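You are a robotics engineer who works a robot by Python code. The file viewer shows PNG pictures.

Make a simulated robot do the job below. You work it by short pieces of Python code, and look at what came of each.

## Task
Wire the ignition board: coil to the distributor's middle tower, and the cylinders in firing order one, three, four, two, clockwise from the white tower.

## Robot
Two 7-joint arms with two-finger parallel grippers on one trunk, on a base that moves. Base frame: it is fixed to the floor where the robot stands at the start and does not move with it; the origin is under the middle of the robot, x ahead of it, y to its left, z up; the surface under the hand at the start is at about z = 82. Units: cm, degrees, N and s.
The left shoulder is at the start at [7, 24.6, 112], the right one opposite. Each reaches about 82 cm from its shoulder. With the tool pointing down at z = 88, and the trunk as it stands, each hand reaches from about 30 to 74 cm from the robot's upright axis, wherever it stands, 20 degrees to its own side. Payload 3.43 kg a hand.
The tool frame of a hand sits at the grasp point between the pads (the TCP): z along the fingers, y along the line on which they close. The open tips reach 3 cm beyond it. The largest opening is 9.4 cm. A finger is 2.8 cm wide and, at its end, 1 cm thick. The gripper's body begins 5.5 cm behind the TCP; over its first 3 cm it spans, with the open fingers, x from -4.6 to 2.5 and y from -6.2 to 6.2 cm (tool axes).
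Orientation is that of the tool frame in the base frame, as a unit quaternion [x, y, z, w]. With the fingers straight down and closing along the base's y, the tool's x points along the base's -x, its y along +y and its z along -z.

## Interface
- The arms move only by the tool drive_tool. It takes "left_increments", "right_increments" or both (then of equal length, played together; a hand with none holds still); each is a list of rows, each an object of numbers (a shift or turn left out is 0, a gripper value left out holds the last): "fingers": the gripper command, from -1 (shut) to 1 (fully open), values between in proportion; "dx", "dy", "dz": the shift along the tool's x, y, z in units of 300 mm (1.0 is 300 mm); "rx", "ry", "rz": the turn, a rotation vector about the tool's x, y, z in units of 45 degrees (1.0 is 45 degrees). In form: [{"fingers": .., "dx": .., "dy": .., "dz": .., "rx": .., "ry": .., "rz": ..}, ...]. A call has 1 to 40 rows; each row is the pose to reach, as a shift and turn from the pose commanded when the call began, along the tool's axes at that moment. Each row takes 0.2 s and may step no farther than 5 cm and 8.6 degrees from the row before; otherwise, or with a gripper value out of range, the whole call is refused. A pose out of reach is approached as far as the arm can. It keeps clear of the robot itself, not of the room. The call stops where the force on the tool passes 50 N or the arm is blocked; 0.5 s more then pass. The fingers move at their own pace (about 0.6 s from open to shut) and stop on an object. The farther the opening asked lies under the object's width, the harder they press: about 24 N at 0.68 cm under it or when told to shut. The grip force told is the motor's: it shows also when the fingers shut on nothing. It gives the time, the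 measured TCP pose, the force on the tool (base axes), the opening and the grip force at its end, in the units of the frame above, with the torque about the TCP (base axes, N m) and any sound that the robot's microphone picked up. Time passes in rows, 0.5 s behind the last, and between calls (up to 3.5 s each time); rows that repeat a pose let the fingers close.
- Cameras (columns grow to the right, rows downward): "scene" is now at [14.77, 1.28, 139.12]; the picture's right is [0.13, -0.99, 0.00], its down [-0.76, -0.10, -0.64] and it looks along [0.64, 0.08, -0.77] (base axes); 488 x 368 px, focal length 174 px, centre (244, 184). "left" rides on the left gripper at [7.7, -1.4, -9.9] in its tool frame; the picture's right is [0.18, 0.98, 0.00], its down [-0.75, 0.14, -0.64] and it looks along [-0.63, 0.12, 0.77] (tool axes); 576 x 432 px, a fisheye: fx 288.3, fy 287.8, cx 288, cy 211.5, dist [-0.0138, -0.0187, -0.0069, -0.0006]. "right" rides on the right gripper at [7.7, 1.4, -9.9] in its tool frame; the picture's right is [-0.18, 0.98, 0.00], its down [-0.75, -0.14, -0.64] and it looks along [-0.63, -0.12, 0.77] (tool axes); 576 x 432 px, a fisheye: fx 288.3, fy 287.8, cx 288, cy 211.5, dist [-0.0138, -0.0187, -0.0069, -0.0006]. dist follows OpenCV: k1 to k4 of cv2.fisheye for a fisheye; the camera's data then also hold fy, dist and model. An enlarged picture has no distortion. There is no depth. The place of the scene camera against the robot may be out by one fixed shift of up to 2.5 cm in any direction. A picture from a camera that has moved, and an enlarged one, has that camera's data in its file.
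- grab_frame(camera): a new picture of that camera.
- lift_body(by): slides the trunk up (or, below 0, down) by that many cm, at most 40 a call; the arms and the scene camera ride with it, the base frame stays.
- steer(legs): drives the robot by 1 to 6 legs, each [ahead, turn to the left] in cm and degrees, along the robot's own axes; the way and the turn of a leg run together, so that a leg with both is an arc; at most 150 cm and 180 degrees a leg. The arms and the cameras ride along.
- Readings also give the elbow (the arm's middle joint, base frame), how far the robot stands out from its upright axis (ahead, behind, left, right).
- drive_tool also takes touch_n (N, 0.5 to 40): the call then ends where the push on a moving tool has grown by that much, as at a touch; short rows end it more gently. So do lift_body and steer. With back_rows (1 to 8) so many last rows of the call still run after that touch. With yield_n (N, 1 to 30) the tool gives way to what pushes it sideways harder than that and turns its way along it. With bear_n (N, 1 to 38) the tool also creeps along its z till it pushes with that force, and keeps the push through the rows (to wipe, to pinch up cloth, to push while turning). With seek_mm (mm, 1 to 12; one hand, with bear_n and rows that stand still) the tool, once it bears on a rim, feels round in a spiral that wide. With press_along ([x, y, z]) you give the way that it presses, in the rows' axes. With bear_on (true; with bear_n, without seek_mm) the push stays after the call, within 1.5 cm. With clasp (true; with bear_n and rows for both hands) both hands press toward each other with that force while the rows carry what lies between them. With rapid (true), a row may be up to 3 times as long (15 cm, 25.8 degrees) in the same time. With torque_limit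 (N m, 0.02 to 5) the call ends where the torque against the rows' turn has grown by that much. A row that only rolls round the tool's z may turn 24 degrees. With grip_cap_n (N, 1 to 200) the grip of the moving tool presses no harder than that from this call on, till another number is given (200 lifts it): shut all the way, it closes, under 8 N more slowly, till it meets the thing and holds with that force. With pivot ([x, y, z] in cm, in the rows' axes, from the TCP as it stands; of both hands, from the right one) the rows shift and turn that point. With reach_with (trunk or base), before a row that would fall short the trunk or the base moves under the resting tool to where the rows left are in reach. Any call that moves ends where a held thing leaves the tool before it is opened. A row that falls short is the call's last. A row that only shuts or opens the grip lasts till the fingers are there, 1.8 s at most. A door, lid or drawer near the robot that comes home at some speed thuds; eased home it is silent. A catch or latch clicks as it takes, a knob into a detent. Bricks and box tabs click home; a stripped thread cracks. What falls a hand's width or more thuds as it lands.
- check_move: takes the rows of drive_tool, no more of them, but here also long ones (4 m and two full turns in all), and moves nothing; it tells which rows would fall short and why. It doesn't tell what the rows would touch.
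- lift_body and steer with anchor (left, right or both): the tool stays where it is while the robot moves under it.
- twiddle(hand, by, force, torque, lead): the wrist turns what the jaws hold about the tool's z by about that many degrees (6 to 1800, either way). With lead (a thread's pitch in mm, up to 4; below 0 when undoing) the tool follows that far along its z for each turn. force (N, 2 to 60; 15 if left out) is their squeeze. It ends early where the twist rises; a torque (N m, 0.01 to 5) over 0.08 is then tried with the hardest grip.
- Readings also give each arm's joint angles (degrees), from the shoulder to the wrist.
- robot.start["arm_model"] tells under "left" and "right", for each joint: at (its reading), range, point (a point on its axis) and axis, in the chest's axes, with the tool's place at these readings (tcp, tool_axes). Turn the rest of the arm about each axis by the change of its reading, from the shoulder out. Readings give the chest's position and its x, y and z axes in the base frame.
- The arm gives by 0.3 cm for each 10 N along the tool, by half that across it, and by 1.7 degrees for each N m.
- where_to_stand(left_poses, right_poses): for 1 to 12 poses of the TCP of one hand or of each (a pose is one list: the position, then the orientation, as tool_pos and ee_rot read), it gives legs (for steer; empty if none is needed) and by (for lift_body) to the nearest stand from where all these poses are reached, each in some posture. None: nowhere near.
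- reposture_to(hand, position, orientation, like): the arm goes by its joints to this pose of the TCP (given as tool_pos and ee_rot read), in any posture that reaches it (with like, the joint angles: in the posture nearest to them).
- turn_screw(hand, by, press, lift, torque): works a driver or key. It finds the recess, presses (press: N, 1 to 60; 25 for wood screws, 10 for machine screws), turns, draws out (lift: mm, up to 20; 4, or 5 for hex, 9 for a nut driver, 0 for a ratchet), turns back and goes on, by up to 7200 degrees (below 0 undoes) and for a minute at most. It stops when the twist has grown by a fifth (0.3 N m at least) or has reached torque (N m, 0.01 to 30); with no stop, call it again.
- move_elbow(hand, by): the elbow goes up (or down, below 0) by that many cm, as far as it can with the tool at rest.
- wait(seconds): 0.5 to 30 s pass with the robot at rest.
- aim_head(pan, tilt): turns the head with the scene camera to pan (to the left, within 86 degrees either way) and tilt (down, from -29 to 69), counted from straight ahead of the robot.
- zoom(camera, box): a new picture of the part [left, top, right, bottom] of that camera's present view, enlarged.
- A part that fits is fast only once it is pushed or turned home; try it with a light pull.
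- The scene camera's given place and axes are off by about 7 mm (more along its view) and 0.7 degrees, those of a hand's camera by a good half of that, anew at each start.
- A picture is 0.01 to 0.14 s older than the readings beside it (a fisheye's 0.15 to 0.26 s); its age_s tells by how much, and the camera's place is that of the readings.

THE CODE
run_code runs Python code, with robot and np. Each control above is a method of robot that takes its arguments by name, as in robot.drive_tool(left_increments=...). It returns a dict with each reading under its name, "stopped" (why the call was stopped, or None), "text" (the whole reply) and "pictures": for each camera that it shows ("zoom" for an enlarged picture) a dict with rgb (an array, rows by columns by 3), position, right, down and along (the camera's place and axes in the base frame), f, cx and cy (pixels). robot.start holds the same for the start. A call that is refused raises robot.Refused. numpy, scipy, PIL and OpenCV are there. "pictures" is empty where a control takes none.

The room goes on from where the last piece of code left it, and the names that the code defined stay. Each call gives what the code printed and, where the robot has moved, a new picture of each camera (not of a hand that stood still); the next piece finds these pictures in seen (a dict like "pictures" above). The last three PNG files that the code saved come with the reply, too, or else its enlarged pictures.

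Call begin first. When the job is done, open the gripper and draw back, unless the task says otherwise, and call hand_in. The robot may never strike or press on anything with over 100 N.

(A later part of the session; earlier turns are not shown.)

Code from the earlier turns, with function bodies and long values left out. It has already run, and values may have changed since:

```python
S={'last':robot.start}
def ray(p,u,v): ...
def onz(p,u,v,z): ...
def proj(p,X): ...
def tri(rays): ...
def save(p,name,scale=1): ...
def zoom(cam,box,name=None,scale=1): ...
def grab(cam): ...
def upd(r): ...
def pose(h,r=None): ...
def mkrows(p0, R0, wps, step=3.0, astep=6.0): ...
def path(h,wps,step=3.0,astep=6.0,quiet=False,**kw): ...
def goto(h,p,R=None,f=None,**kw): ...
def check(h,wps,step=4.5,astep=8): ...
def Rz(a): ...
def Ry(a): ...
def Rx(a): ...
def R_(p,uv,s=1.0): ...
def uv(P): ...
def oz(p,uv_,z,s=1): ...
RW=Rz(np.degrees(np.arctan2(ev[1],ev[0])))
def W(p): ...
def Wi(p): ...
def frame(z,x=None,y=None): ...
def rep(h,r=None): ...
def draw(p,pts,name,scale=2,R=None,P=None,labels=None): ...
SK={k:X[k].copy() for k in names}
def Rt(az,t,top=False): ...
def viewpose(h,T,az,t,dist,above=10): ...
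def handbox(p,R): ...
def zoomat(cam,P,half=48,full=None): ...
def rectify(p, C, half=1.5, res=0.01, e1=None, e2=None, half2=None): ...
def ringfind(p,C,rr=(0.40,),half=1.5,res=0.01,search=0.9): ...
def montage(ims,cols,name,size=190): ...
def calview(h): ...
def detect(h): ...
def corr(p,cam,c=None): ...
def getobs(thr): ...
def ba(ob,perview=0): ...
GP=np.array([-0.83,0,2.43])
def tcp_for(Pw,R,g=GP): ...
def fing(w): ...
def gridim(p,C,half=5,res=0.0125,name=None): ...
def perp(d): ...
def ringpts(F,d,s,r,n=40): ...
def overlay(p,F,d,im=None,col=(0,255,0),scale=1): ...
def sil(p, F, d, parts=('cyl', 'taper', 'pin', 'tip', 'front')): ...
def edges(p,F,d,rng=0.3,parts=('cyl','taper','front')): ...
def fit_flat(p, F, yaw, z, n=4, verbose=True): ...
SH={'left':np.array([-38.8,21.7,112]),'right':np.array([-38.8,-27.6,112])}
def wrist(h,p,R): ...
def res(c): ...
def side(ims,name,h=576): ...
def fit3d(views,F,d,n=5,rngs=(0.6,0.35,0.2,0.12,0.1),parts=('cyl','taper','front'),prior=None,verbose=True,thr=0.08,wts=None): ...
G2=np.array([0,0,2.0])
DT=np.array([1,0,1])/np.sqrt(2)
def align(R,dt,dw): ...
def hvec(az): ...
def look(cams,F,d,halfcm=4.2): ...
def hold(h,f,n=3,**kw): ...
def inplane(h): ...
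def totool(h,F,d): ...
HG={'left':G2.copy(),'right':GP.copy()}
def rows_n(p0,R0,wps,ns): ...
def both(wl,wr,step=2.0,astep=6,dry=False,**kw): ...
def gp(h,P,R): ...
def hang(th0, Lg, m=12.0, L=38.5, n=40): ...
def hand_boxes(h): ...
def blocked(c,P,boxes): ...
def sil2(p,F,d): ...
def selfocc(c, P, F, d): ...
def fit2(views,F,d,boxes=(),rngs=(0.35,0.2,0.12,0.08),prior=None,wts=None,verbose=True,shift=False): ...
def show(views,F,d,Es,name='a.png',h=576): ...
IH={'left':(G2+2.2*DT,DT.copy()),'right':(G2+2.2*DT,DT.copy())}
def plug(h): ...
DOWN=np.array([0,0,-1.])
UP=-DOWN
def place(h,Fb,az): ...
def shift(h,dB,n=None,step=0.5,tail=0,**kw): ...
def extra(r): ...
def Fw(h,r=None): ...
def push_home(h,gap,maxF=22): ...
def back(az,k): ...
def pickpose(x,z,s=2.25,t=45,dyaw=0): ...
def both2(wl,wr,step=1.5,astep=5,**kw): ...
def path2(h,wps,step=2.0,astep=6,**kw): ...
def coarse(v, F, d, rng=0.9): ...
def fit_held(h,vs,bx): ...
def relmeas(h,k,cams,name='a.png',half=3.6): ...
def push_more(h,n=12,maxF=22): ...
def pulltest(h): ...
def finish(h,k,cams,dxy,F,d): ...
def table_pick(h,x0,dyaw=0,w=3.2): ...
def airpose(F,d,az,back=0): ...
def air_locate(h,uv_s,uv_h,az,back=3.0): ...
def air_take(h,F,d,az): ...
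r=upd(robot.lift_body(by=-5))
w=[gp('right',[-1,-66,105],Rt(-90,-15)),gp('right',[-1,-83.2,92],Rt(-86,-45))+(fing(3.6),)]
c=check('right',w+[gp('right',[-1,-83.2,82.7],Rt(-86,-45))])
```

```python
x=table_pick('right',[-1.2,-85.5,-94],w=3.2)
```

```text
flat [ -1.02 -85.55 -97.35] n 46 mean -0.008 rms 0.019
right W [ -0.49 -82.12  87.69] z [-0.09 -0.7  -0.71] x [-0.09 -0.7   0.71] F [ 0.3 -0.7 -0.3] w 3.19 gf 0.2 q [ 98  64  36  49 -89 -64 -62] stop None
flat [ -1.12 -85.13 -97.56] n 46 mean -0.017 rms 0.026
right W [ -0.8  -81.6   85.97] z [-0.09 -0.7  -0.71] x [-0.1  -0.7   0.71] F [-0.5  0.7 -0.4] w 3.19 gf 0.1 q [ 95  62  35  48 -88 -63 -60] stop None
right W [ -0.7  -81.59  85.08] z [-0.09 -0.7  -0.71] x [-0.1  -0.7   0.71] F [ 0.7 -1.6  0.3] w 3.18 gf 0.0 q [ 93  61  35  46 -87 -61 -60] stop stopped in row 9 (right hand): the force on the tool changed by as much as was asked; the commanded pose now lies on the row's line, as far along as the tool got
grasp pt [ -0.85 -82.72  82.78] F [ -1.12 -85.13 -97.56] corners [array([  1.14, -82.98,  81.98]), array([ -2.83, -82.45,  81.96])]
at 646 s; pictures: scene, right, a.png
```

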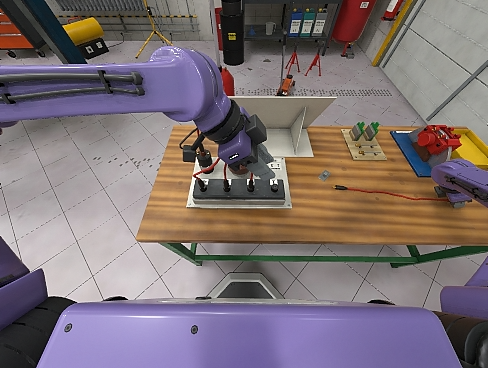

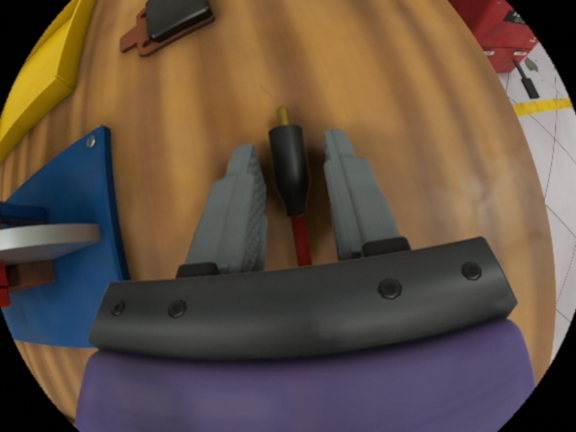

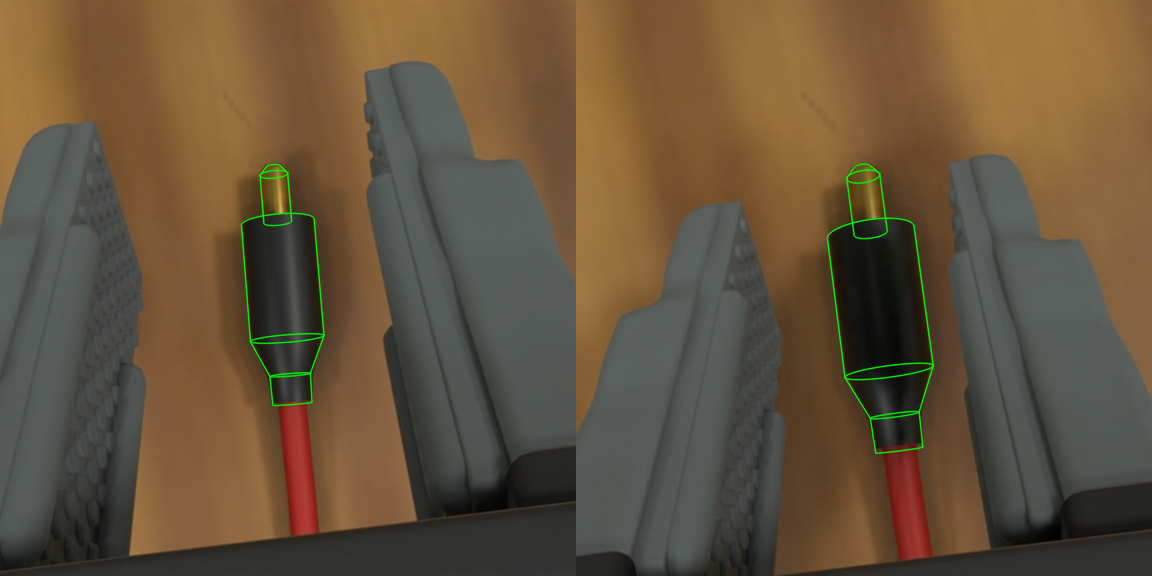

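```python
shift('right',UP*0.05+RW.apply([0,-0.2,0]),n=1,tail=1)
hold('right',fing(2.3),2); hold('right',-1)
IH['right']=(np.array([0.9,0.1,3.95]),DT.copy())
shift('right',UP*3,step=0.7)
path2('right',[gp('right',[-3,-77,100],Rt(-86,-38)),gp('right',[-5,-68,113],Rt(-90,-20))],step=1.3)
r=upd(robot.lift_body(by=5))
for h in SH: SH[h][2]=r['chest position'][2]
path2('right',[gp('right',[-5,-61,126],Rt(-92,-2)),gp('right',[-5,-52,130],Rt(-100,4))],step=1.0)
path2('right',[gp('right',[0,-43,131],Rt(-120,4))],step=0.6,astep=1.5)
HG['left']=G2.copy()
path2('left',[gp('left',[-7,-17,112],Rt(105,42)),gp('left',[-6,-18,103],Rt(108,45))+(fing(6.5),)],step=2)
upd(robot.wait(seconds=3));
```

```text
right W [ -0.6  -81.87  85.17] z [-0.09 -0.7  -0.71] x [-0.1  -0.7   0.71] F [-0.3  0.2  1.6] w 3.2 gf 0.1 q [ 93  61  35  46 -86 -61 -61] stop None
right W [ -0.61 -81.88  85.16] z [-0.09 -0.7  -0.71] x [-0.1  -0.7   0.71] F [ 0.3 -0.6  0.2] w 2.31 gf 0.5 q [ 92  61  35  46 -86 -61 -61] stop None
right W [ -0.61 -81.88  85.16] z [-0.1  -0.7  -0.71] x [-0.1  -0.7   0.71] F [-0.1 -0.4 -0.5] w 1.65 gf 23.9 q [ 92  61  35  45 -86 -61 -61] stop None
right W [ -0.85 -81.89  88.18] z [-0.09 -0.7  -0.71] x [-0.1  -0.7   0.71] F [-0.3 -0.1 -0.4] w 1.65 gf 23.8 q [100  64  33  50 -88 -65 -61] stop None
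right W [ -4.88 -68.13 115.73] z [ 0.   -0.34 -0.94] x [-0.   -0.94  0.34] F [-0.1  0.  -0.7] w 1.65 gf 24.3 q [ 155   86   49   84  -53 -144  -45] stop None
right W [ -4.75 -52.9  132.41] z [-0.01  0.07 -1.  ] x [ 0.18 -0.98 -0.07] F [ 0.8  0.  -1.1] w 1.65 gf 23.9 q [ 171   65   35   78    8 -161  -23] stop None
right W [  0.4  -43.82 133.2 ] z [-0.04  0.06 -1.  ] x [ 0.49 -0.87 -0.07] F [ 0.3 -0.4 -1.2] w 1.65 gf 24.6 q [ 152   56   53   77    6 -155  -37] stop None
left W [ -5.42 -16.65 104.3 ] z [-0.22 -0.67 -0.71] x [ 0.22  0.67 -0.71] F [ 0.3  0.  -0.3] w 6.45 gf 0.1 q [ 96  18  77  99 -42 -47 -33] stop None
at 672 s; pictures: scene, right, left
```

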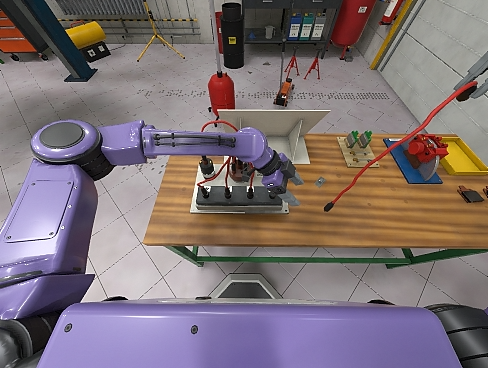

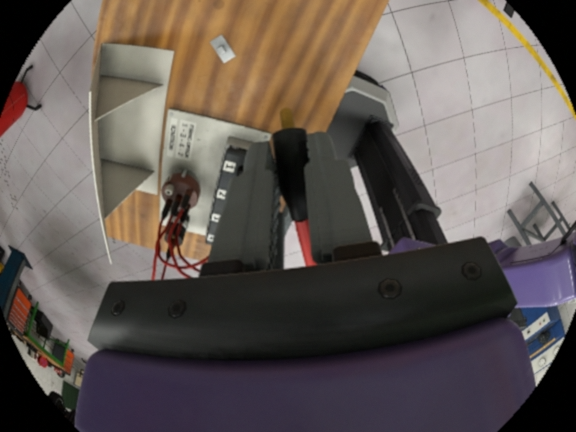

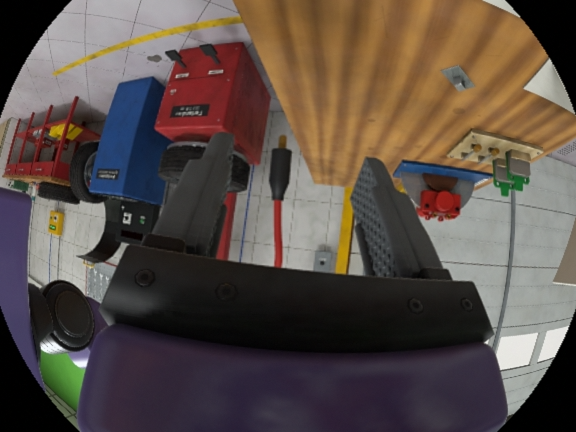

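```python
FT=np.array([1.45,0,3.65])
F,d=air_locate('left',(329,207),(281,169),110)
zoom('scene',[170,100,320,220],'b.png',2);
```

```text
[ -9.27 -28.22  99.89] [0.0013248643655552291, 0.0013248643655482098]
F [ -9.33 -28.01  98.37] d [-0.03  0.04 -1.  ] n 97 med 0.016
F [ -9.34 -27.99  98.31] d [-0.04  0.05 -1.  ] n [66, 77] med 0.009
left W [ -7.64 -24.08 102.02] z [-0.28 -0.62 -0.73] x [ 0.22  0.7  -0.68] F [ 0.3 -0.2 -0.1] w 4.49 gf 0.0 q [ 93   2  76  86 -42 -50 -30] stop None
F [ -9.14 -28.26  98.18] d [-0.03  0.05 -1.  ] n [59, 76] med 0.019
at 673 s; pictures: scene, left, a.png, b.png
```

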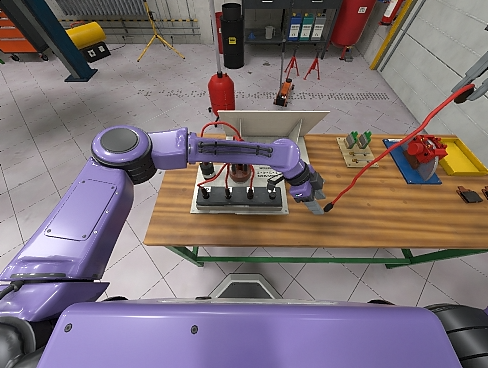

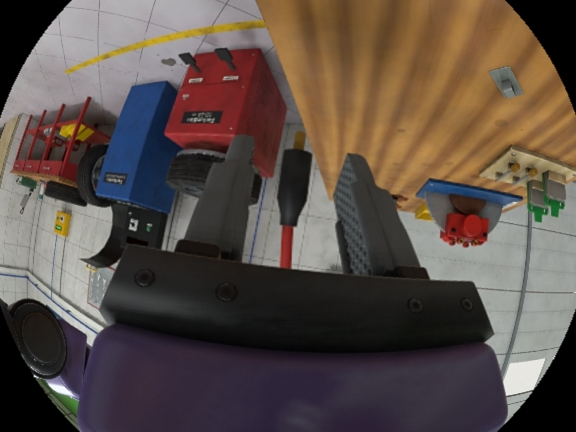

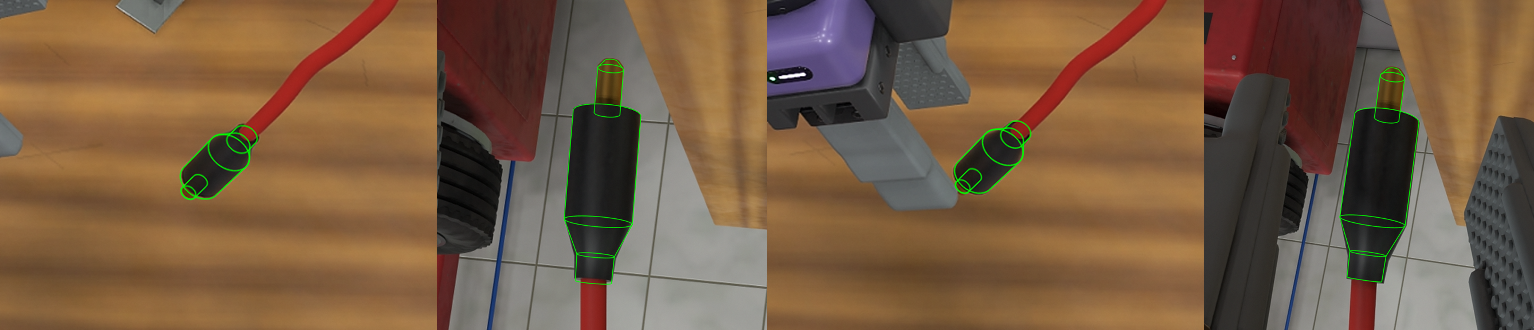

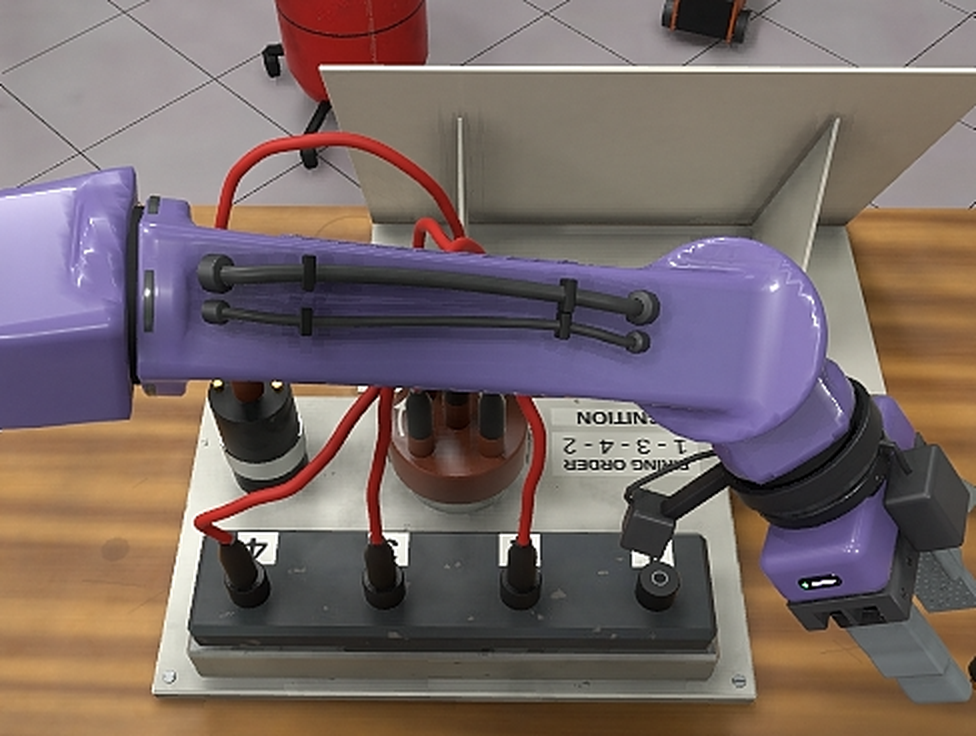

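```python
air_take('left',F,d,110)
wl=[gp('left',[-9,-27,108],Rt(100,45)),gp('left',[-7,-22,114],Rt(70,45))]
wr=[gp('right',[2,-42,125],Rt(-110,22)),gp('right',[5,-35,115],Rt(-95,45))]
both2(wl,wr,step=1.0,astep=3)
wl=[gp('left',[-4,-18,110],Rt(35,45)),gp('left',[-1,-14,104],Rt(0,45))]
wr=[gp('right',[11,-24,110],Rt(-88,45)),gp('right',[15.5,-12,104],Rt(-87,45))]
both(wl+[place('left',SK['c1']+DOWN*0.5,0)],wr+[place('right',SK['white']+DOWN*0.5,-87)],dry=True)
both2(wl,wr,step=1.2,astep=3.5)
zoom('scene',[190,80,350,210],'a.png',2);
```

```text
left W [ -8.49 -26.78 101.91] z [-0.26 -0.63 -0.73] x [ 0.22  0.7  -0.68] F [ 0.9  0.4 -0.1] w 4.49 gf 0.1 q [ 93  -3  76  82 -43 -48 -29] stop None
F [ -9.19 -28.41  98.25] d [-0.03  0.05 -1.  ] n [76] med 0.005
before shut [1.21 0.06 3.88] [ 0.71 -0.    0.7 ] want [1.45 0.   3.65]
left W [ -8.69 -27.21 101.91] z [-0.26 -0.63 -0.73] x [ 0.22  0.7  -0.68] F [ 0.3 -0.2  0.3] w 4.49 gf 0.0 q [ 93  -4  76  82 -43 -47 -28] stop None
F [ -9.07 -28.18  98.23] d [-0.04  0.05 -1.  ] n [76] med 0.005
before shut [1.75 0.14 3.4 ] [ 0.71 -0.01  0.7 ] want [1.45 0.   3.65]
left W [ -8.43 -26.99 101.84] z [-0.26 -0.63 -0.73] x [ 0.22  0.7  -0.68] F [-0.4 -0.3  0.2] w 4.49 gf 0.2 q [ 93  -3  76  82 -43 -47 -29] stop None
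F [ -9.19 -28.23  98.15] d [-0.04  0.05 -1.  ] n [76] med 0.005
before shut [ 1.48 -0.13  3.68] [ 0.71 -0.01  0.71] want [1.45 0.   3.65]
left W [ -8.41 -26.99 101.81] z [-0.26 -0.63 -0.73] x [ 0.22  0.7  -0.68] F [ 0.3 -0.1  0.9] w 2.47 gf 0.0 q [ 93  -3  76  82 -43 -47 -29] stop None
left W [ -8.48 -26.82 101.79] z [-0.26 -0.63 -0.73] x [ 0.22  0.7  -0.68] F [-0.6 -0.1  0. ] w 1.66 gf 24.0 q [ 93  -3  76  82 -43 -47 -29] stop None
rows 21 back-to-back [32.3 17.7 32.3 17.7]
left W [ -7.57 -20.51 115.41] z [ 0.25 -0.66 -0.71] x [-0.24  0.67 -0.71] F [-0.6  0.4 -1.3] w 1.66 gf 23.7 q [147   1  58 112 -50 -12  25] stop None
right W [  5.1  -37.36 116.37] z [-0.06  0.71 -0.7 ] x [ 0.06 -0.7  -0.71] F [ 0.5 -0.2 -1. ] w 1.65 gf 24.3 q [ 125   68   56   82    0 -105  -53] stop None
rows 23 back-to-back [17.3 15.8 19.3 19.3]
every row is in reach
rows 24 back-to-back [17.5 15.8 17.5 16.6]
left W [ -2.61 -14.08 105.18] z [ 0.7  -0.   -0.71] x [-0.71  0.   -0.7 ] F [-0.3 -0.7  0.1] w 1.66 gf 24.0 q [124 -10  64 106 -84 -83 146] stop None
right W [ 15.42 -14.35 105.04] z [ 0.04  0.7  -0.71] x [-0.03 -0.71 -0.7 ] F [ 0.7 -0.1 -0.2] w 1.65 gf 23.8 q [104  36  60  74 -10 -62 -60] stop None
at 689 s; pictures: scene, right, left, b.png, a.png
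```

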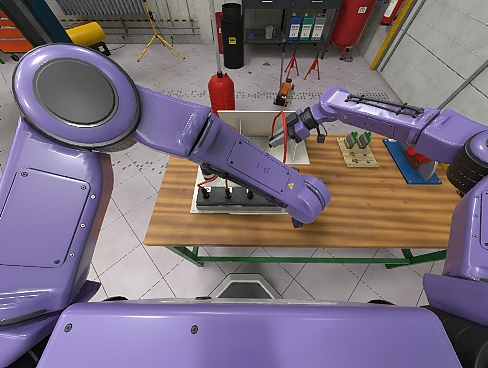

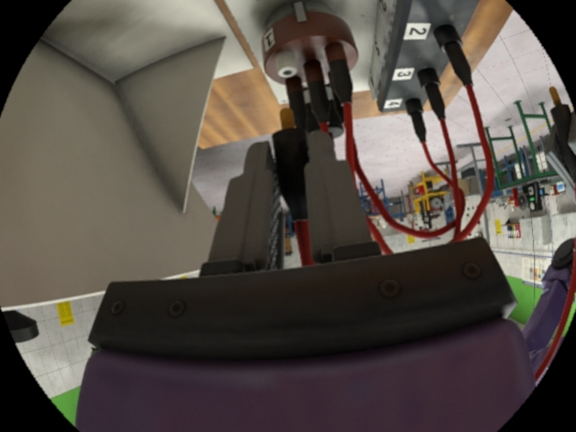

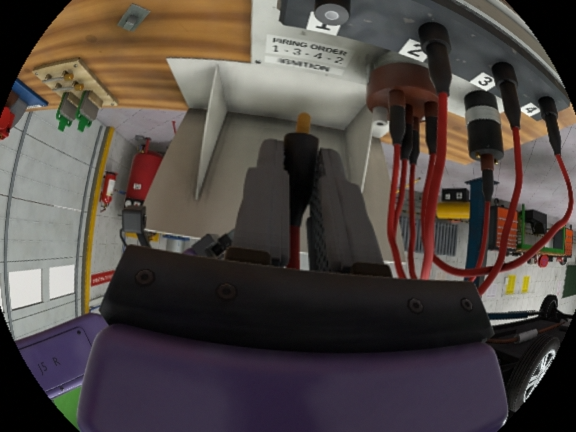

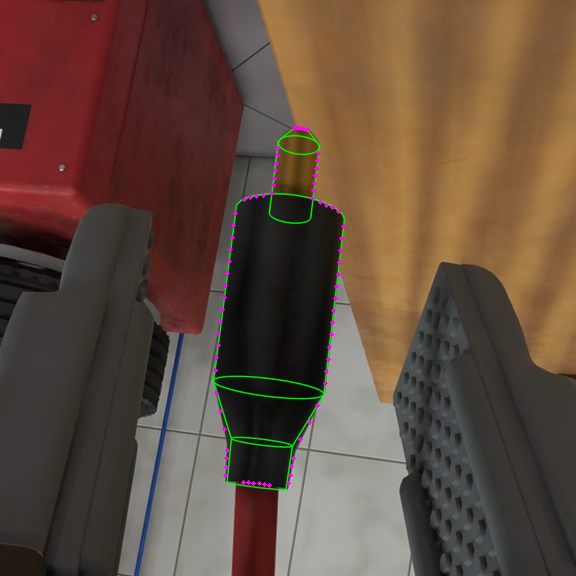

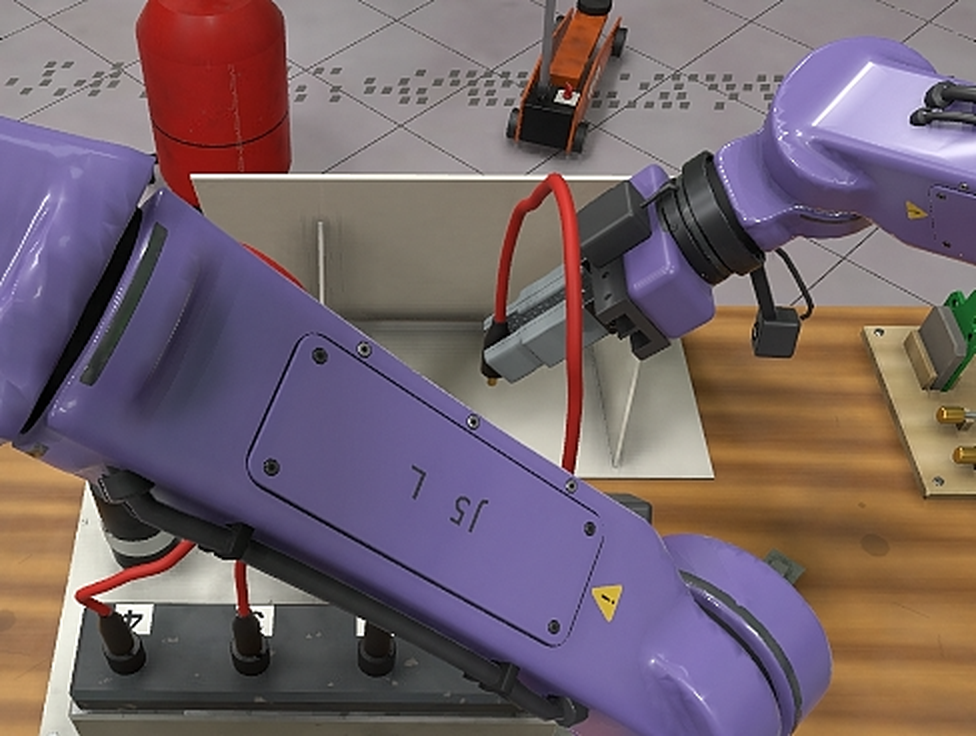

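```python
wl=[place('left',SK['c1']+UP*6+RW.apply([0,-0.7,0]),0)]
wr=[place('right',SK['white']+UP*3.5+RW.apply([0,-4.5,0]),-87)]
both2(wl,wr,step=0.9,astep=3,touch_n=6)
path2('right',[place('right',SK['white']+UP*2.3,-87)],step=0.6,touch_n=6)
dxy,F,d=relmeas('right','white',['right','left'])
```

```text
rows 10 back-to-back [16.7 16.7 17.8 17.8]
left W [ -1.57 -13.75 101.62] z [ 0.71 -0.   -0.71] x [-0.71 -0.   -0.71] F [-0.5  0.  -0.8] w 1.66 gf 24.2 q [120 -12  60 104 -89 -81 148] stop None
right W [16.07 -9.28 98.39] z [ 0.03  0.7  -0.71] x [-0.04 -0.71 -0.71] F [-0.2  0.4 -1.6] w 1.65 gf 23.6 q [ 96  27  61  67 -11 -56 -64] stop None
right W [16.   -5.06 97.2 ] z [ 0.04  0.7  -0.71] x [-0.04 -0.71 -0.7 ] F [ 0.1 -0.9 -0.4] w 1.65 gf 23.5 q [ 94  22  61  65 -12 -52 -63] stop None
coarse [-0.12 -0.39  0.09] [0.09 0.09] [np.float64(1.46), np.float64(1.5)]
F [15.88 -3.34 93.79] d [-0.   -0.04 -1.  ] n [41, 40] med 0.009
ring [(array([15.9 , -2.53, 91.49]), 11146), (array([15.91, -2.98, 91.49]), 7606)] tri [15.83 -2.97 91.62] [0.1 0.1] map [16.03 -2.76 91.49]
tip [15.87 -3.39 92.39] lat [-0.09 -0.36] shift(W) [-0.04  0.37  0.  ] gap 0.77 tool (array([1.18, 0.22, 3.63]), array([0.73, 0.  , 0.68]))
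at 696 s; pictures: scene, right, left, a.png
```

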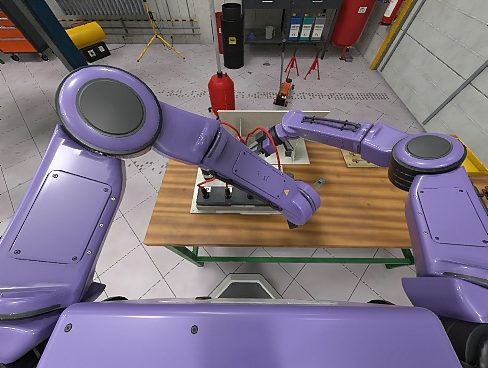

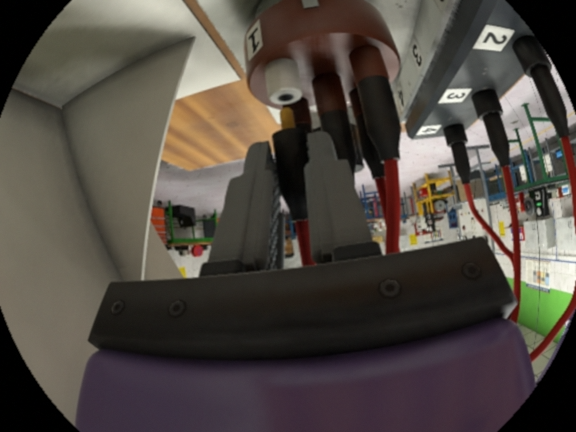

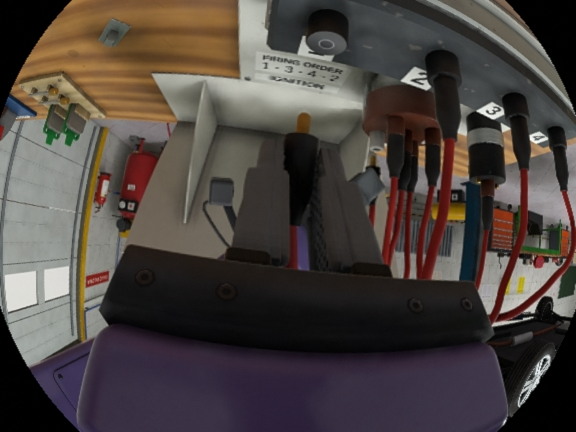

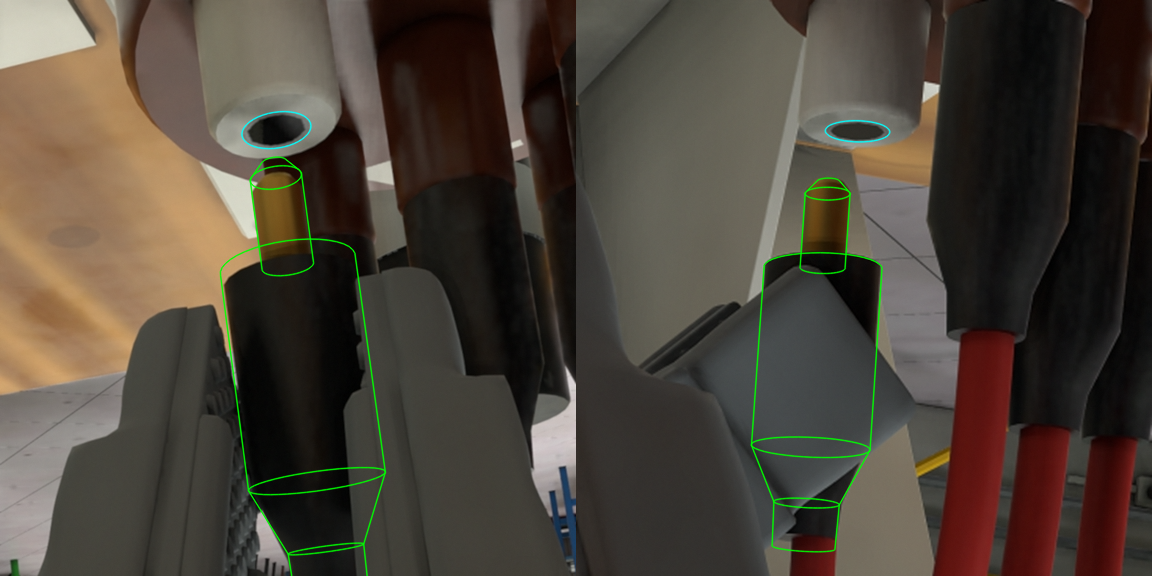

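```python
ok=finish('right','white',['right','left'],dxy,F,d)
```

```text
right W [16.07 -4.59 96.88] z [ 0.04  0.71 -0.71] x [-0.03 -0.71 -0.71] F [0.3 0.  0.5] w 1.65 gf 23.9 q [ 93  21  61  64 -12 -52 -63] stop None
coarse [-0.05  0.04 -0.05] [0.01 0.01] [np.float64(1.43), np.float64(1.5)]
F [15.89 -2.8  93.44] d [ 0.   -0.03 -1.  ] n [46, 42] med 0.009
ring [(array([15.87, -2.89, 91.49]), 8307), (array([15.93, -2.99, 91.49]), 6115)] tri [15.85 -3.02 91.54] [0.02 0.02] map [16.03 -2.76 91.49]
tip [15.9  -2.85 92.04] lat [-0.02  0.14] shift(W) [-0.04 -0.18  0.  ] gap 0.5 tool (array([1.18, 0.28, 3.68]), array([ 0.73, -0.  ,  0.68]))
right W [15.89 -4.65 96.89] z [ 0.04  0.71 -0.71] x [-0.03 -0.71 -0.71] F [0.6 0.1 0.8] w 1.65 gf 23.3 q [ 94  21  61  64 -12 -51 -63] stop None
coarse [ 0.35  0.28 -0.26] [0.04 0.04] [np.float64(1.44), np.float64(1.49)]
F [16.12 -2.64 93.22] d [-0.02 -0.04 -1.  ] n [45, 42] med 0.008
ring [(array([16.09, -2.96, 91.49]), 8771), (array([15.95, -2.97, 91.49]), 5902)] tri [16.1  -2.9  91.45] [0.01 0.01] map [16.03 -2.76 91.49]
tip [16.09 -2.7  91.82] lat [0.04 0.19] shift(W) [ 0.01 -0.2   0.  ] gap 0.37 tool (array([ 1.17, -0.11,  4.02]), array([0.74, 0.02, 0.68]))
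right W [15.92 -4.95 96.88] z [ 0.04  0.71 -0.71] x [-0.03 -0.71 -0.71] F [ 0.1 -0.7  1.1] w 1.65 gf 23.9 q [ 94  21  61  64 -12 -52 -64] stop None
coarse [ 0.26  0.39 -0.14] [0.03 0.03] [np.float64(1.44), np.float64(1.5)]
F [16.04 -2.86 93.34] d [-0.   -0.04 -1.  ] n [36, 46] med 0.006
ring [(array([15.95, -2.93, 91.49]), 9195), (array([15.93, -3.  , 91.49]), 5952)] tri [15.94 -2.99 91.5 ] [0.02 0.02] map [16.03 -2.76 91.49]
tip [16.04 -2.91 91.94] lat [-0.08  0.04] shift(W) [-0.1  -0.08  0.  ] gap 0.43 tool (array([ 1.02, -0.  ,  3.99]), array([0.73, 0.  , 0.68]))
right W [15.96 -4.84 96.85] z [ 0.04  0.71 -0.71] x [-0.03 -0.71 -0.71] F [ 0.2 -0.3  0.3] w 1.65 gf 23.8 q [ 94  21  61  65 -12 -51 -64] stop None
not centred
at 698 s; pictures: scene, right, a.png
```

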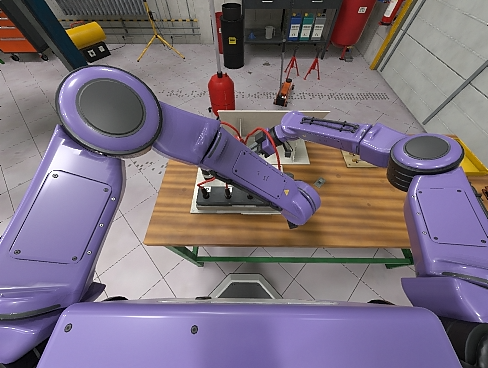

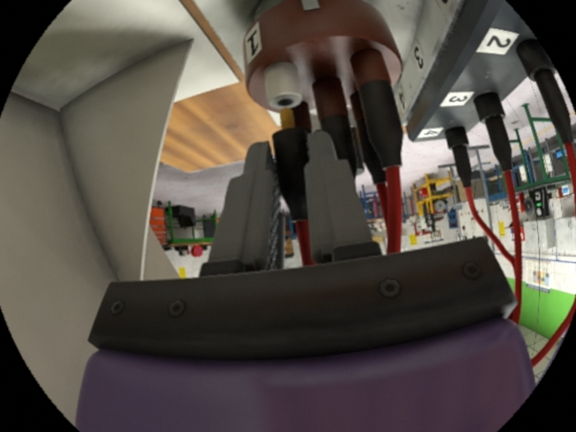

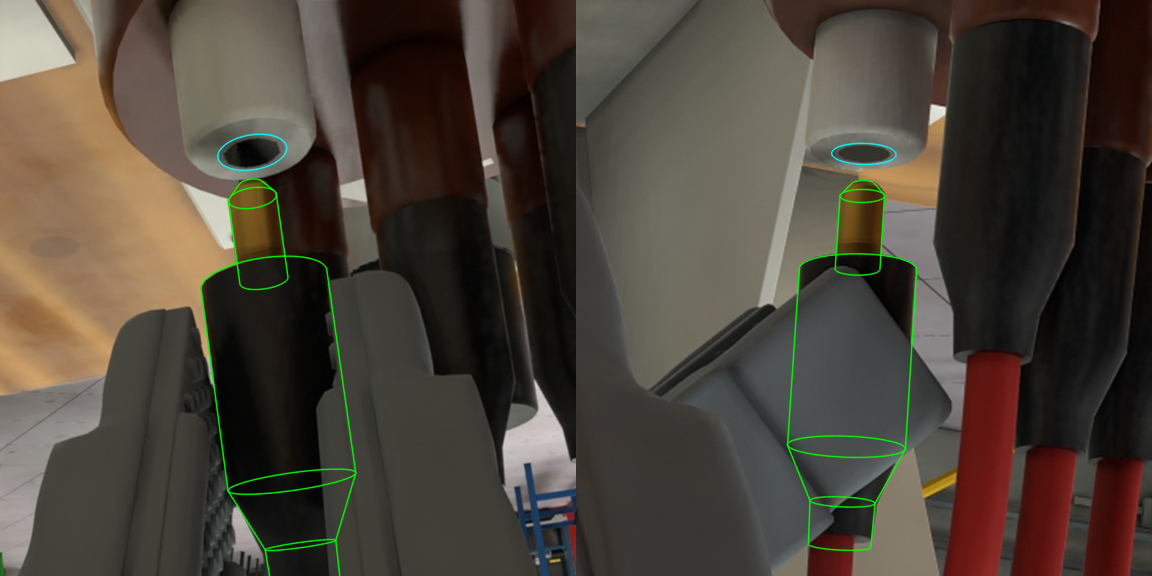

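```python
dxy,F,d=relmeas('right','white',['right','left'])
if np.linalg.norm(dxy)<0.22:
    gap=S['gap']; z0=pose('right')[0][2]
    r=shift('right',dxy*0.6+DOWN*(gap+0.35),step=0.12,touch_n=7,tail=1); print('   in',round(z0-pose('right')[0][2]-gap,2),extra(r))
    if not r['stopped']: print('snap',push_more('right'))
    vs=look(['right','left'],SK['white']+DOWN*0.7,DOWN,3.0); side([v['rgb'] for v in vs],'b.png')
```

```text
coarse [-0.01  0.06  0.03] [0.13 0.13] [np.float64(1.44), np.float64(1.5)]
F [15.85 -3.06 93.48] d [-0.01 -0.04 -1.  ] n [42, 35] med 0.012
ring [(array([15.89, -2.45, 91.49]), 10449), (array([15.93, -2.99, 91.49]), 6313)] tri [15.8  -3.   91.65] [0.12 0.12] map [16.03 -2.76 91.49]
tip [15.84 -3.12 92.08] lat [-0.04 -0.08] shift(W) [-0.03  0.08  0.  ] gap 0.43 tool (array([1.13, 0.21, 3.63]), array([0.73, 0.01, 0.68]))
right W [15.81 -4.93 96.29] z [ 0.04  0.71 -0.71] x [-0.03 -0.71 -0.71] F [0.8 0.6 1.6] w 1.65 gf 24.2 q [ 93  21  61  64 -12 -51 -64] stop None
   in 0.13 []
right W [15.91 -4.88 96.09] z [ 0.04  0.71 -0.7 ] x [-0.03 -0.7  -0.71] F [1.6 1.4 3.1] w 1.65 gf 24.2 q [ 92  21  61  64 -12 -51 -65] stop None
   went 0.2 []
right W [15.91 -4.91 95.75] z [ 0.04  0.71 -0.7 ] x [-0.04 -0.7  -0.71] F [-0.3  2.4  3.9] w 1.65 gf 23.7 q [ 92  21  61  64 -12 -51 -65] stop None
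   went 0.54 []
right W [16.   -4.89 95.63] z [ 0.04  0.71 -0.7 ] x [-0.03 -0.7  -0.71] F [-0.1  2.2  5.5] w 1.65 gf 23.5 q [ 92  21  61  64 -12 -51 -65] stop None
   went 0.66 []
right W [15.84 -4.95 95.6 ] z [ 0.04  0.71 -0.7 ] x [-0.03 -0.7  -0.71] F [2.2 2.  7.2] w 1.65 gf 23.8 q [ 92  21  61  64 -12 -50 -66] stop None
   went 0.69 []
right W [15.92 -4.93 95.5 ] z [ 0.04  0.71 -0.7 ] x [-0.03 -0.7  -0.72] F [0.9 2.6 9.8] w 1.65 gf 24.4 q [ 91  21  61  64 -12 -50 -66] stop None
   went 0.79 []
right W [15.87 -4.98 95.38] z [ 0.04  0.72 -0.7 ] x [-0.03 -0.7  -0.72] F [ 0.5  2.3 11.2] w 1.65 gf 24.2 q [ 91  21  62  63 -12 -51 -66] stop None
   went 0.91 []
right W [15.89 -4.87 95.01] z [ 0.04  0.71 -0.7 ] x [-0.03 -0.7  -0.72] F [-0.3  2.1  9.8] w 1.65 gf 23.8 q [ 91  21  62  63 -12 -51 -66] stop None
   went 1.28 ['heard: snap']
right W [15.97 -4.87 95.07] z [ 0.04  0.71 -0.7 ] x [-0.03 -0.7  -0.72] F [ 0.5  1.7 12.2] w 1.65 gf 23.9 q [ 90  21  62  63 -12 -51 -66] stop None
   went 1.22 []
right W [15.97 -4.89 95.06] z [ 0.04  0.72 -0.7 ] x [-0.03 -0.7  -0.72] F [ 0.   1.9 15.9] w 1.65 gf 24.1 q [ 90  21  62  62 -12 -51 -67] stop None
   went 1.23 []
snap True
at 708 s; pictures: scene, right, a.png, b.png
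```

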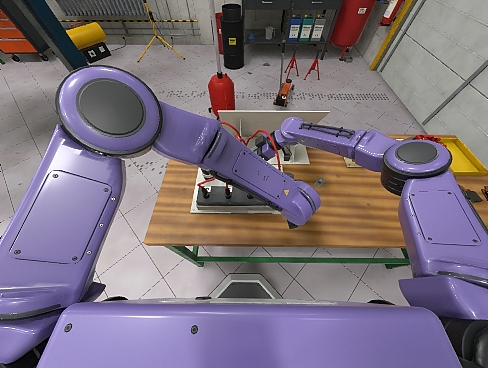

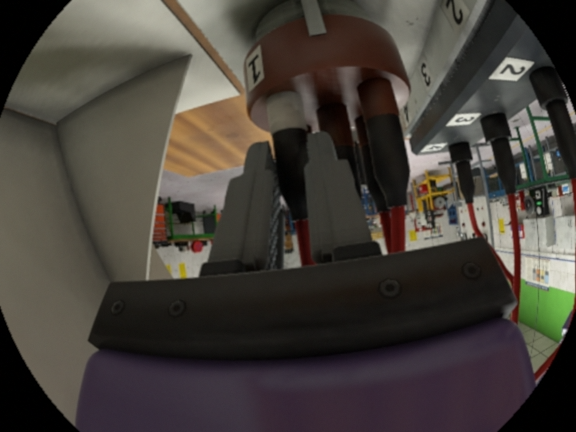

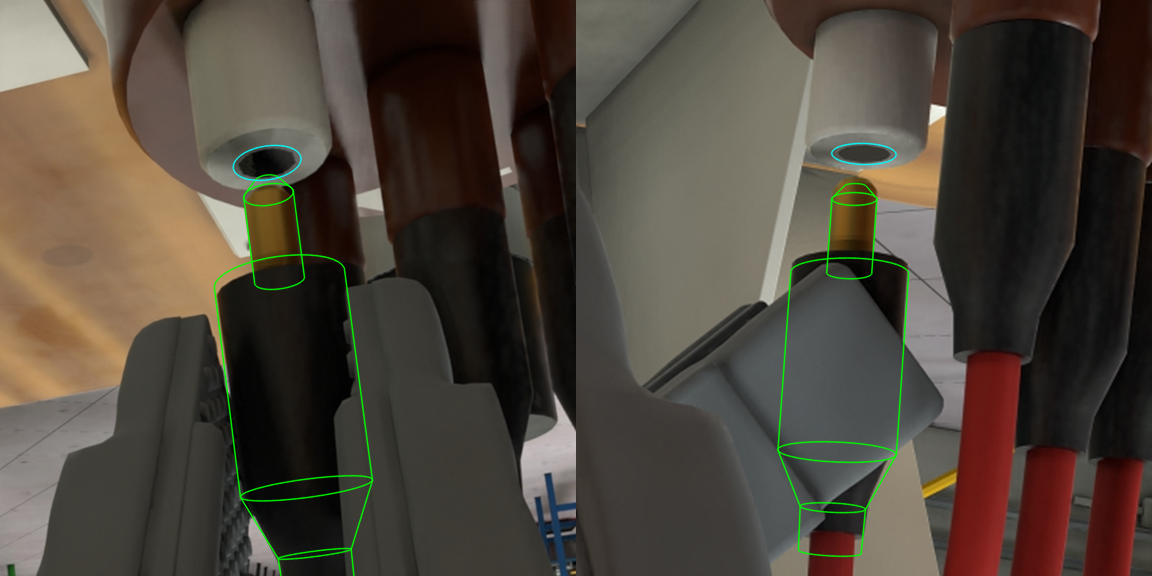

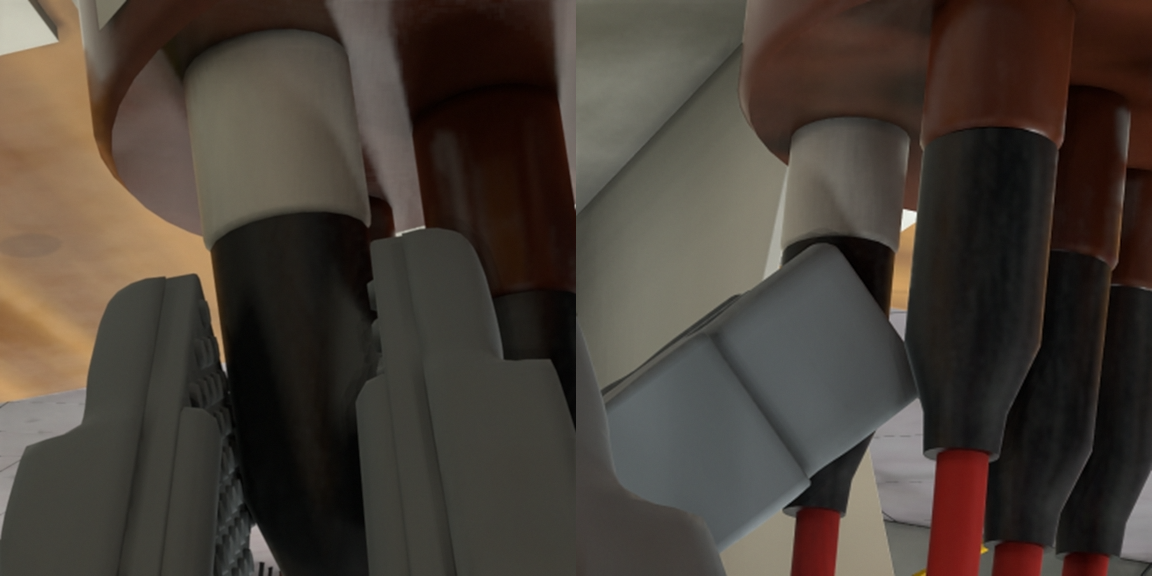

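```python
pulltest('right')
hold('right',fing(2.6),3)
shift('right',hvec(-87)*5+UP*1.0,step=0.8)
HG['right']=GP.copy()
path2('right',[gp('right',[14,-22,98],Rt(-88,45)),gp('right',[4,-25,99],Rt(-90,45))+(fing(8),)],step=1.5)
path2('left',[place('left',SK['c1']+UP*2.3,0)],step=0.7,touch_n=5)
dxy,F,d=relmeas('left','c1',['left','right'])
```

```text
right W [15.98 -4.87 95.06] z [ 0.04  0.72 -0.7 ] x [-0.03 -0.7  -0.72] F [0.9 2.6 6.7] w 1.65 gf 24.0 q [ 91  21  62  63 -12 -51 -66] stop None
right W [15.97 -4.88 95.06] z [ 0.04  0.71 -0.7 ] x [-0.03 -0.7  -0.72] F [2.4 2.6 2.9] w 1.65 gf 24.0 q [ 91  21  61  63 -12 -50 -66] stop None
right W [15.97 -4.87 95.07] z [ 0.04  0.71 -0.7 ] x [-0.04 -0.7  -0.71] F [2.3 3.3 1.4] w 1.65 gf 23.8 q [ 91  21  61  64 -12 -50 -66] stop None
right W [15.97 -4.86 95.08] z [ 0.04  0.71 -0.7 ] x [-0.04 -0.7  -0.71] F [2.7 2.5 0.7] w 1.65 gf 24.1 q [ 91  21  61  64 -12 -50 -66] stop None
right W [15.97 -4.86 95.08] z [ 0.04  0.71 -0.7 ] x [-0.04 -0.7  -0.71] F [ 2.1  2.5 -2.1] w 1.65 gf 24.1 q [ 91  21  61  64 -12 -50 -66] stop None
   pull -2.1 rose 0.02
right W [15.96 -4.88 95.07] z [ 0.04  0.71 -0.7 ] x [-0.04 -0.7  -0.72] F [2.4 3.8 5.4] w 1.65 gf 23.4 q [ 91  21  61  63 -12 -50 -66] stop None
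right W [15.97 -4.88 95.07] z [ 0.04  0.71 -0.7 ] x [-0.03 -0.7  -0.71] F [1.7 3.2 1.7] w 1.65 gf 24.0 q [ 91  21  61  64 -12 -50 -66] stop None
right W [15.98 -4.9  95.05] z [ 0.04  0.72 -0.7 ] x [-0.04 -0.7  -0.72] F [-0.9 -1.  -0.2] w 2.57 gf 0.1 q [ 91  21  61  63 -12 -50 -66] stop None
right W [ 15.6  -10.    96.07] z [ 0.04  0.71 -0.71] x [-0.04 -0.7  -0.71] F [-0.   0.4 -0.6] w 2.57 gf 0.0 q [ 94  28  60  68 -11 -53 -68] stop None
right W [  3.94 -27.33 100.06] z [ 0.01  0.71 -0.71] x [-0.   -0.71 -0.71] F [-0.4  0.6  0.1] w 8.0 gf 0.2 q [110  66  51  99 -18 -64 -68] stop None
left W [ -1.6  -13.12  97.45] z [ 0.71 -0.   -0.7 ] x [-0.7  -0.   -0.71] F [-1.3 -1.1 -0.6] w 1.66 gf 24.0 q [116 -13  56 104 -94 -81 151] stop None
coarse [-0.29 -0.    0.19] [0.18 0.18] [np.float64(1.5), np.float64(1.43)]
F [ -0.27 -13.13  93.83] d [-0. -0. -1.] n [37, 28] med 0.007
ring [(array([ -0.63, -13.12,  91.58]), 11580), (array([ -0.27, -12.64,  91.58]), 10978)] tri [ -0.3  -13.03  91.57] [0.16 0.16] map [ -0.1  -13.1   91.58]
tip [ -0.27 -13.13  92.43] lat [-0.05  0.05] shift(W) [0.05 0.06 0.  ] gap 0.86 tool (array([ 1.63, -0.01,  3.5 ]), array([0.71, 0.  , 0.7 ]))
at 725 s; pictures: scene, right, left, a.png
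```

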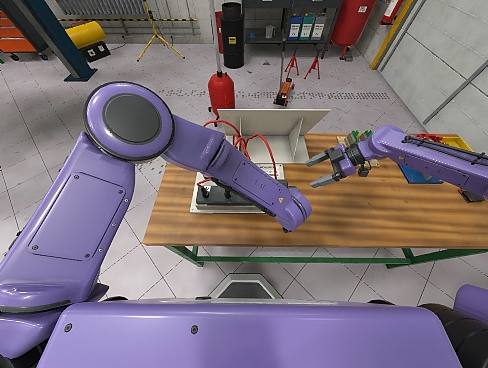

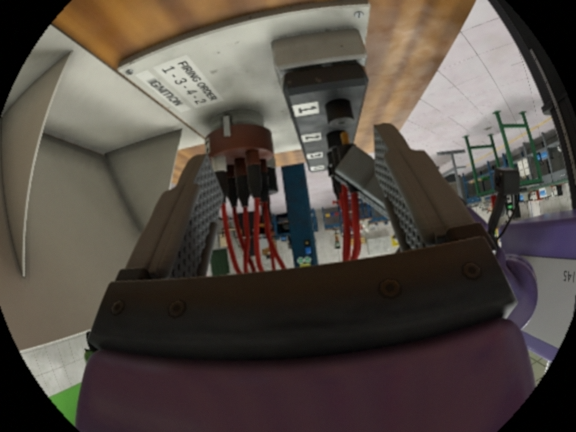

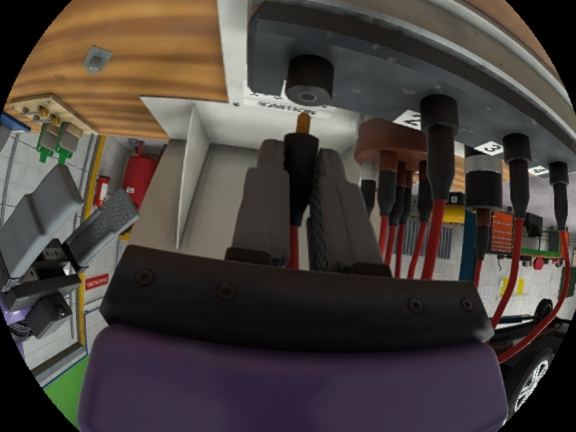

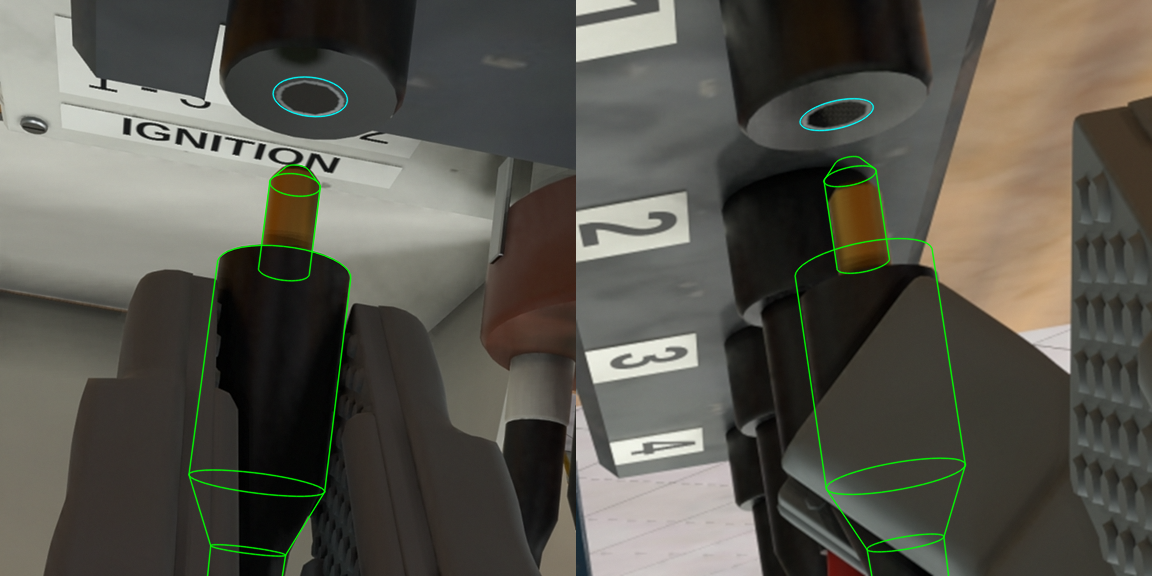

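```python
shift('left',dxy+DOWN*0.6,n=2,tail=1)
dxy,F,d=relmeas('left','c1',['left','right'])
if np.linalg.norm(dxy)<0.25:
    gap=S['gap']; z0=pose('left')[0][2]
    r=shift('left',dxy*0.7+DOWN*(gap+0.35),step=0.12,touch_n=7,tail=1); print('   in',round(z0-pose('left')[0][2]-gap,2),extra(r))
    if not r['stopped']: print('snap',push_more('left'))
    vs=look(['left','right'],SK['c1']+DOWN*0.7,DOWN,3.0); side([v['rgb'] for v in vs],'b.png')
```

```text
left W [ -1.7  -13.02  96.87] z [ 0.71 -0.   -0.7 ] x [-0.7  -0.   -0.71] F [-0.4  0.6 -0.5] w 1.66 gf 24.4 q [114 -13  56 103 -95 -81 152] stop None
coarse [-0.11  0.07  0.25] [0.12 0.12] [np.float64(1.5), np.float64(1.44)]
F [ -0.2  -12.98  93.37] d [ 0.01  0.   -1.  ] n [33, 28] med 0.005
ring [(array([ -0.49, -13.06,  91.58]), 10581), (array([ -0.26, -12.7 ,  91.58]), 9732)] tri [ -0.28 -13.    91.59] [0.11 0.11] map [ -0.1  -13.1   91.58]
tip [ -0.18 -12.98  91.97] lat [ 0.04 -0.05] shift(W) [-0.04 -0.05  0.  ] gap 0.38 tool (array([1.43, 0.05, 3.53]), array([0.7 , 0.  , 0.71]))
left W [ -1.54 -12.98  96.05] z [ 0.71  0.   -0.71] x [-0.71 -0.   -0.71] F [-0.3 -0.1  0.3] w 1.66 gf 23.9 q [110 -12  56 103 -97 -84 152] stop None
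   in 0.44 []
left W [ -1.68 -13.08  95.88] z [ 0.71 -0.   -0.7 ] x [-0.7  -0.   -0.71] F [0.7 0.4 4.5] w 1.66 gf 24.4 q [110 -12  56 102 -98 -84 152] stop None
   went 0.17 []
left W [ -1.53 -13.03  95.77] z [ 0.71 -0.   -0.7 ] x [-0.7   0.   -0.71] F [0.3 0.7 2.5] w 1.66 gf 23.6 q [110 -12  56 102 -98 -84 152] stop None
   went 0.28 []
left W [ -1.74 -13.2   95.46] z [ 0.71  0.   -0.7 ] x [-0.7  -0.   -0.71] F [1.4 1.1 5.7] w 1.66 gf 23.6 q [110 -13  56 102 -98 -84 152] stop None
   went 0.59 []
left W [ -1.72 -13.08  95.47] z [ 0.71  0.   -0.7 ] x [-0.7  -0.   -0.71] F [2.5 1.3 8.3] w 1.66 gf 23.7 q [110 -13  56 102 -98 -84 153] stop None
   went 0.58 []
left W [ -1.61 -13.15  95.42] z [ 0.72  0.   -0.7 ] x [-0.7  -0.   -0.72] F [ 0.7  1.3 11.8] w 1.66 gf 24.0 q [109 -13  56 102 -98 -85 153] stop None
   went 0.63 []
left W [ -1.53 -13.07  95.3 ] z [ 0.71  0.   -0.7 ] x [-0.7  -0.   -0.71] F [-0.5  1.3  9.4] w 1.66 gf 24.5 q [109 -13  56 102 -99 -85 153] stop None
   went 0.75 []
left W [ -1.69 -13.14  94.93] z [ 0.72  0.   -0.7 ] x [-0.7  -0.   -0.72] F [ 1.9  1.7 10.5] w 1.66 gf 24.1 q [107 -12  56 102 -99 -86 153] stop None
   went 1.12 ['heard: snap']
left W [ -1.69 -13.14  94.93] z [ 0.72  0.   -0.7 ] x [-0.7   0.   -0.72] F [ 0.4  1.4 15.3] w 1.66 gf 23.9 q [107 -12  56 102 -99 -86 153] stop None
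   went 1.12 []
snap True
at 735 s; pictures: scene, left, a.png, b.png
```

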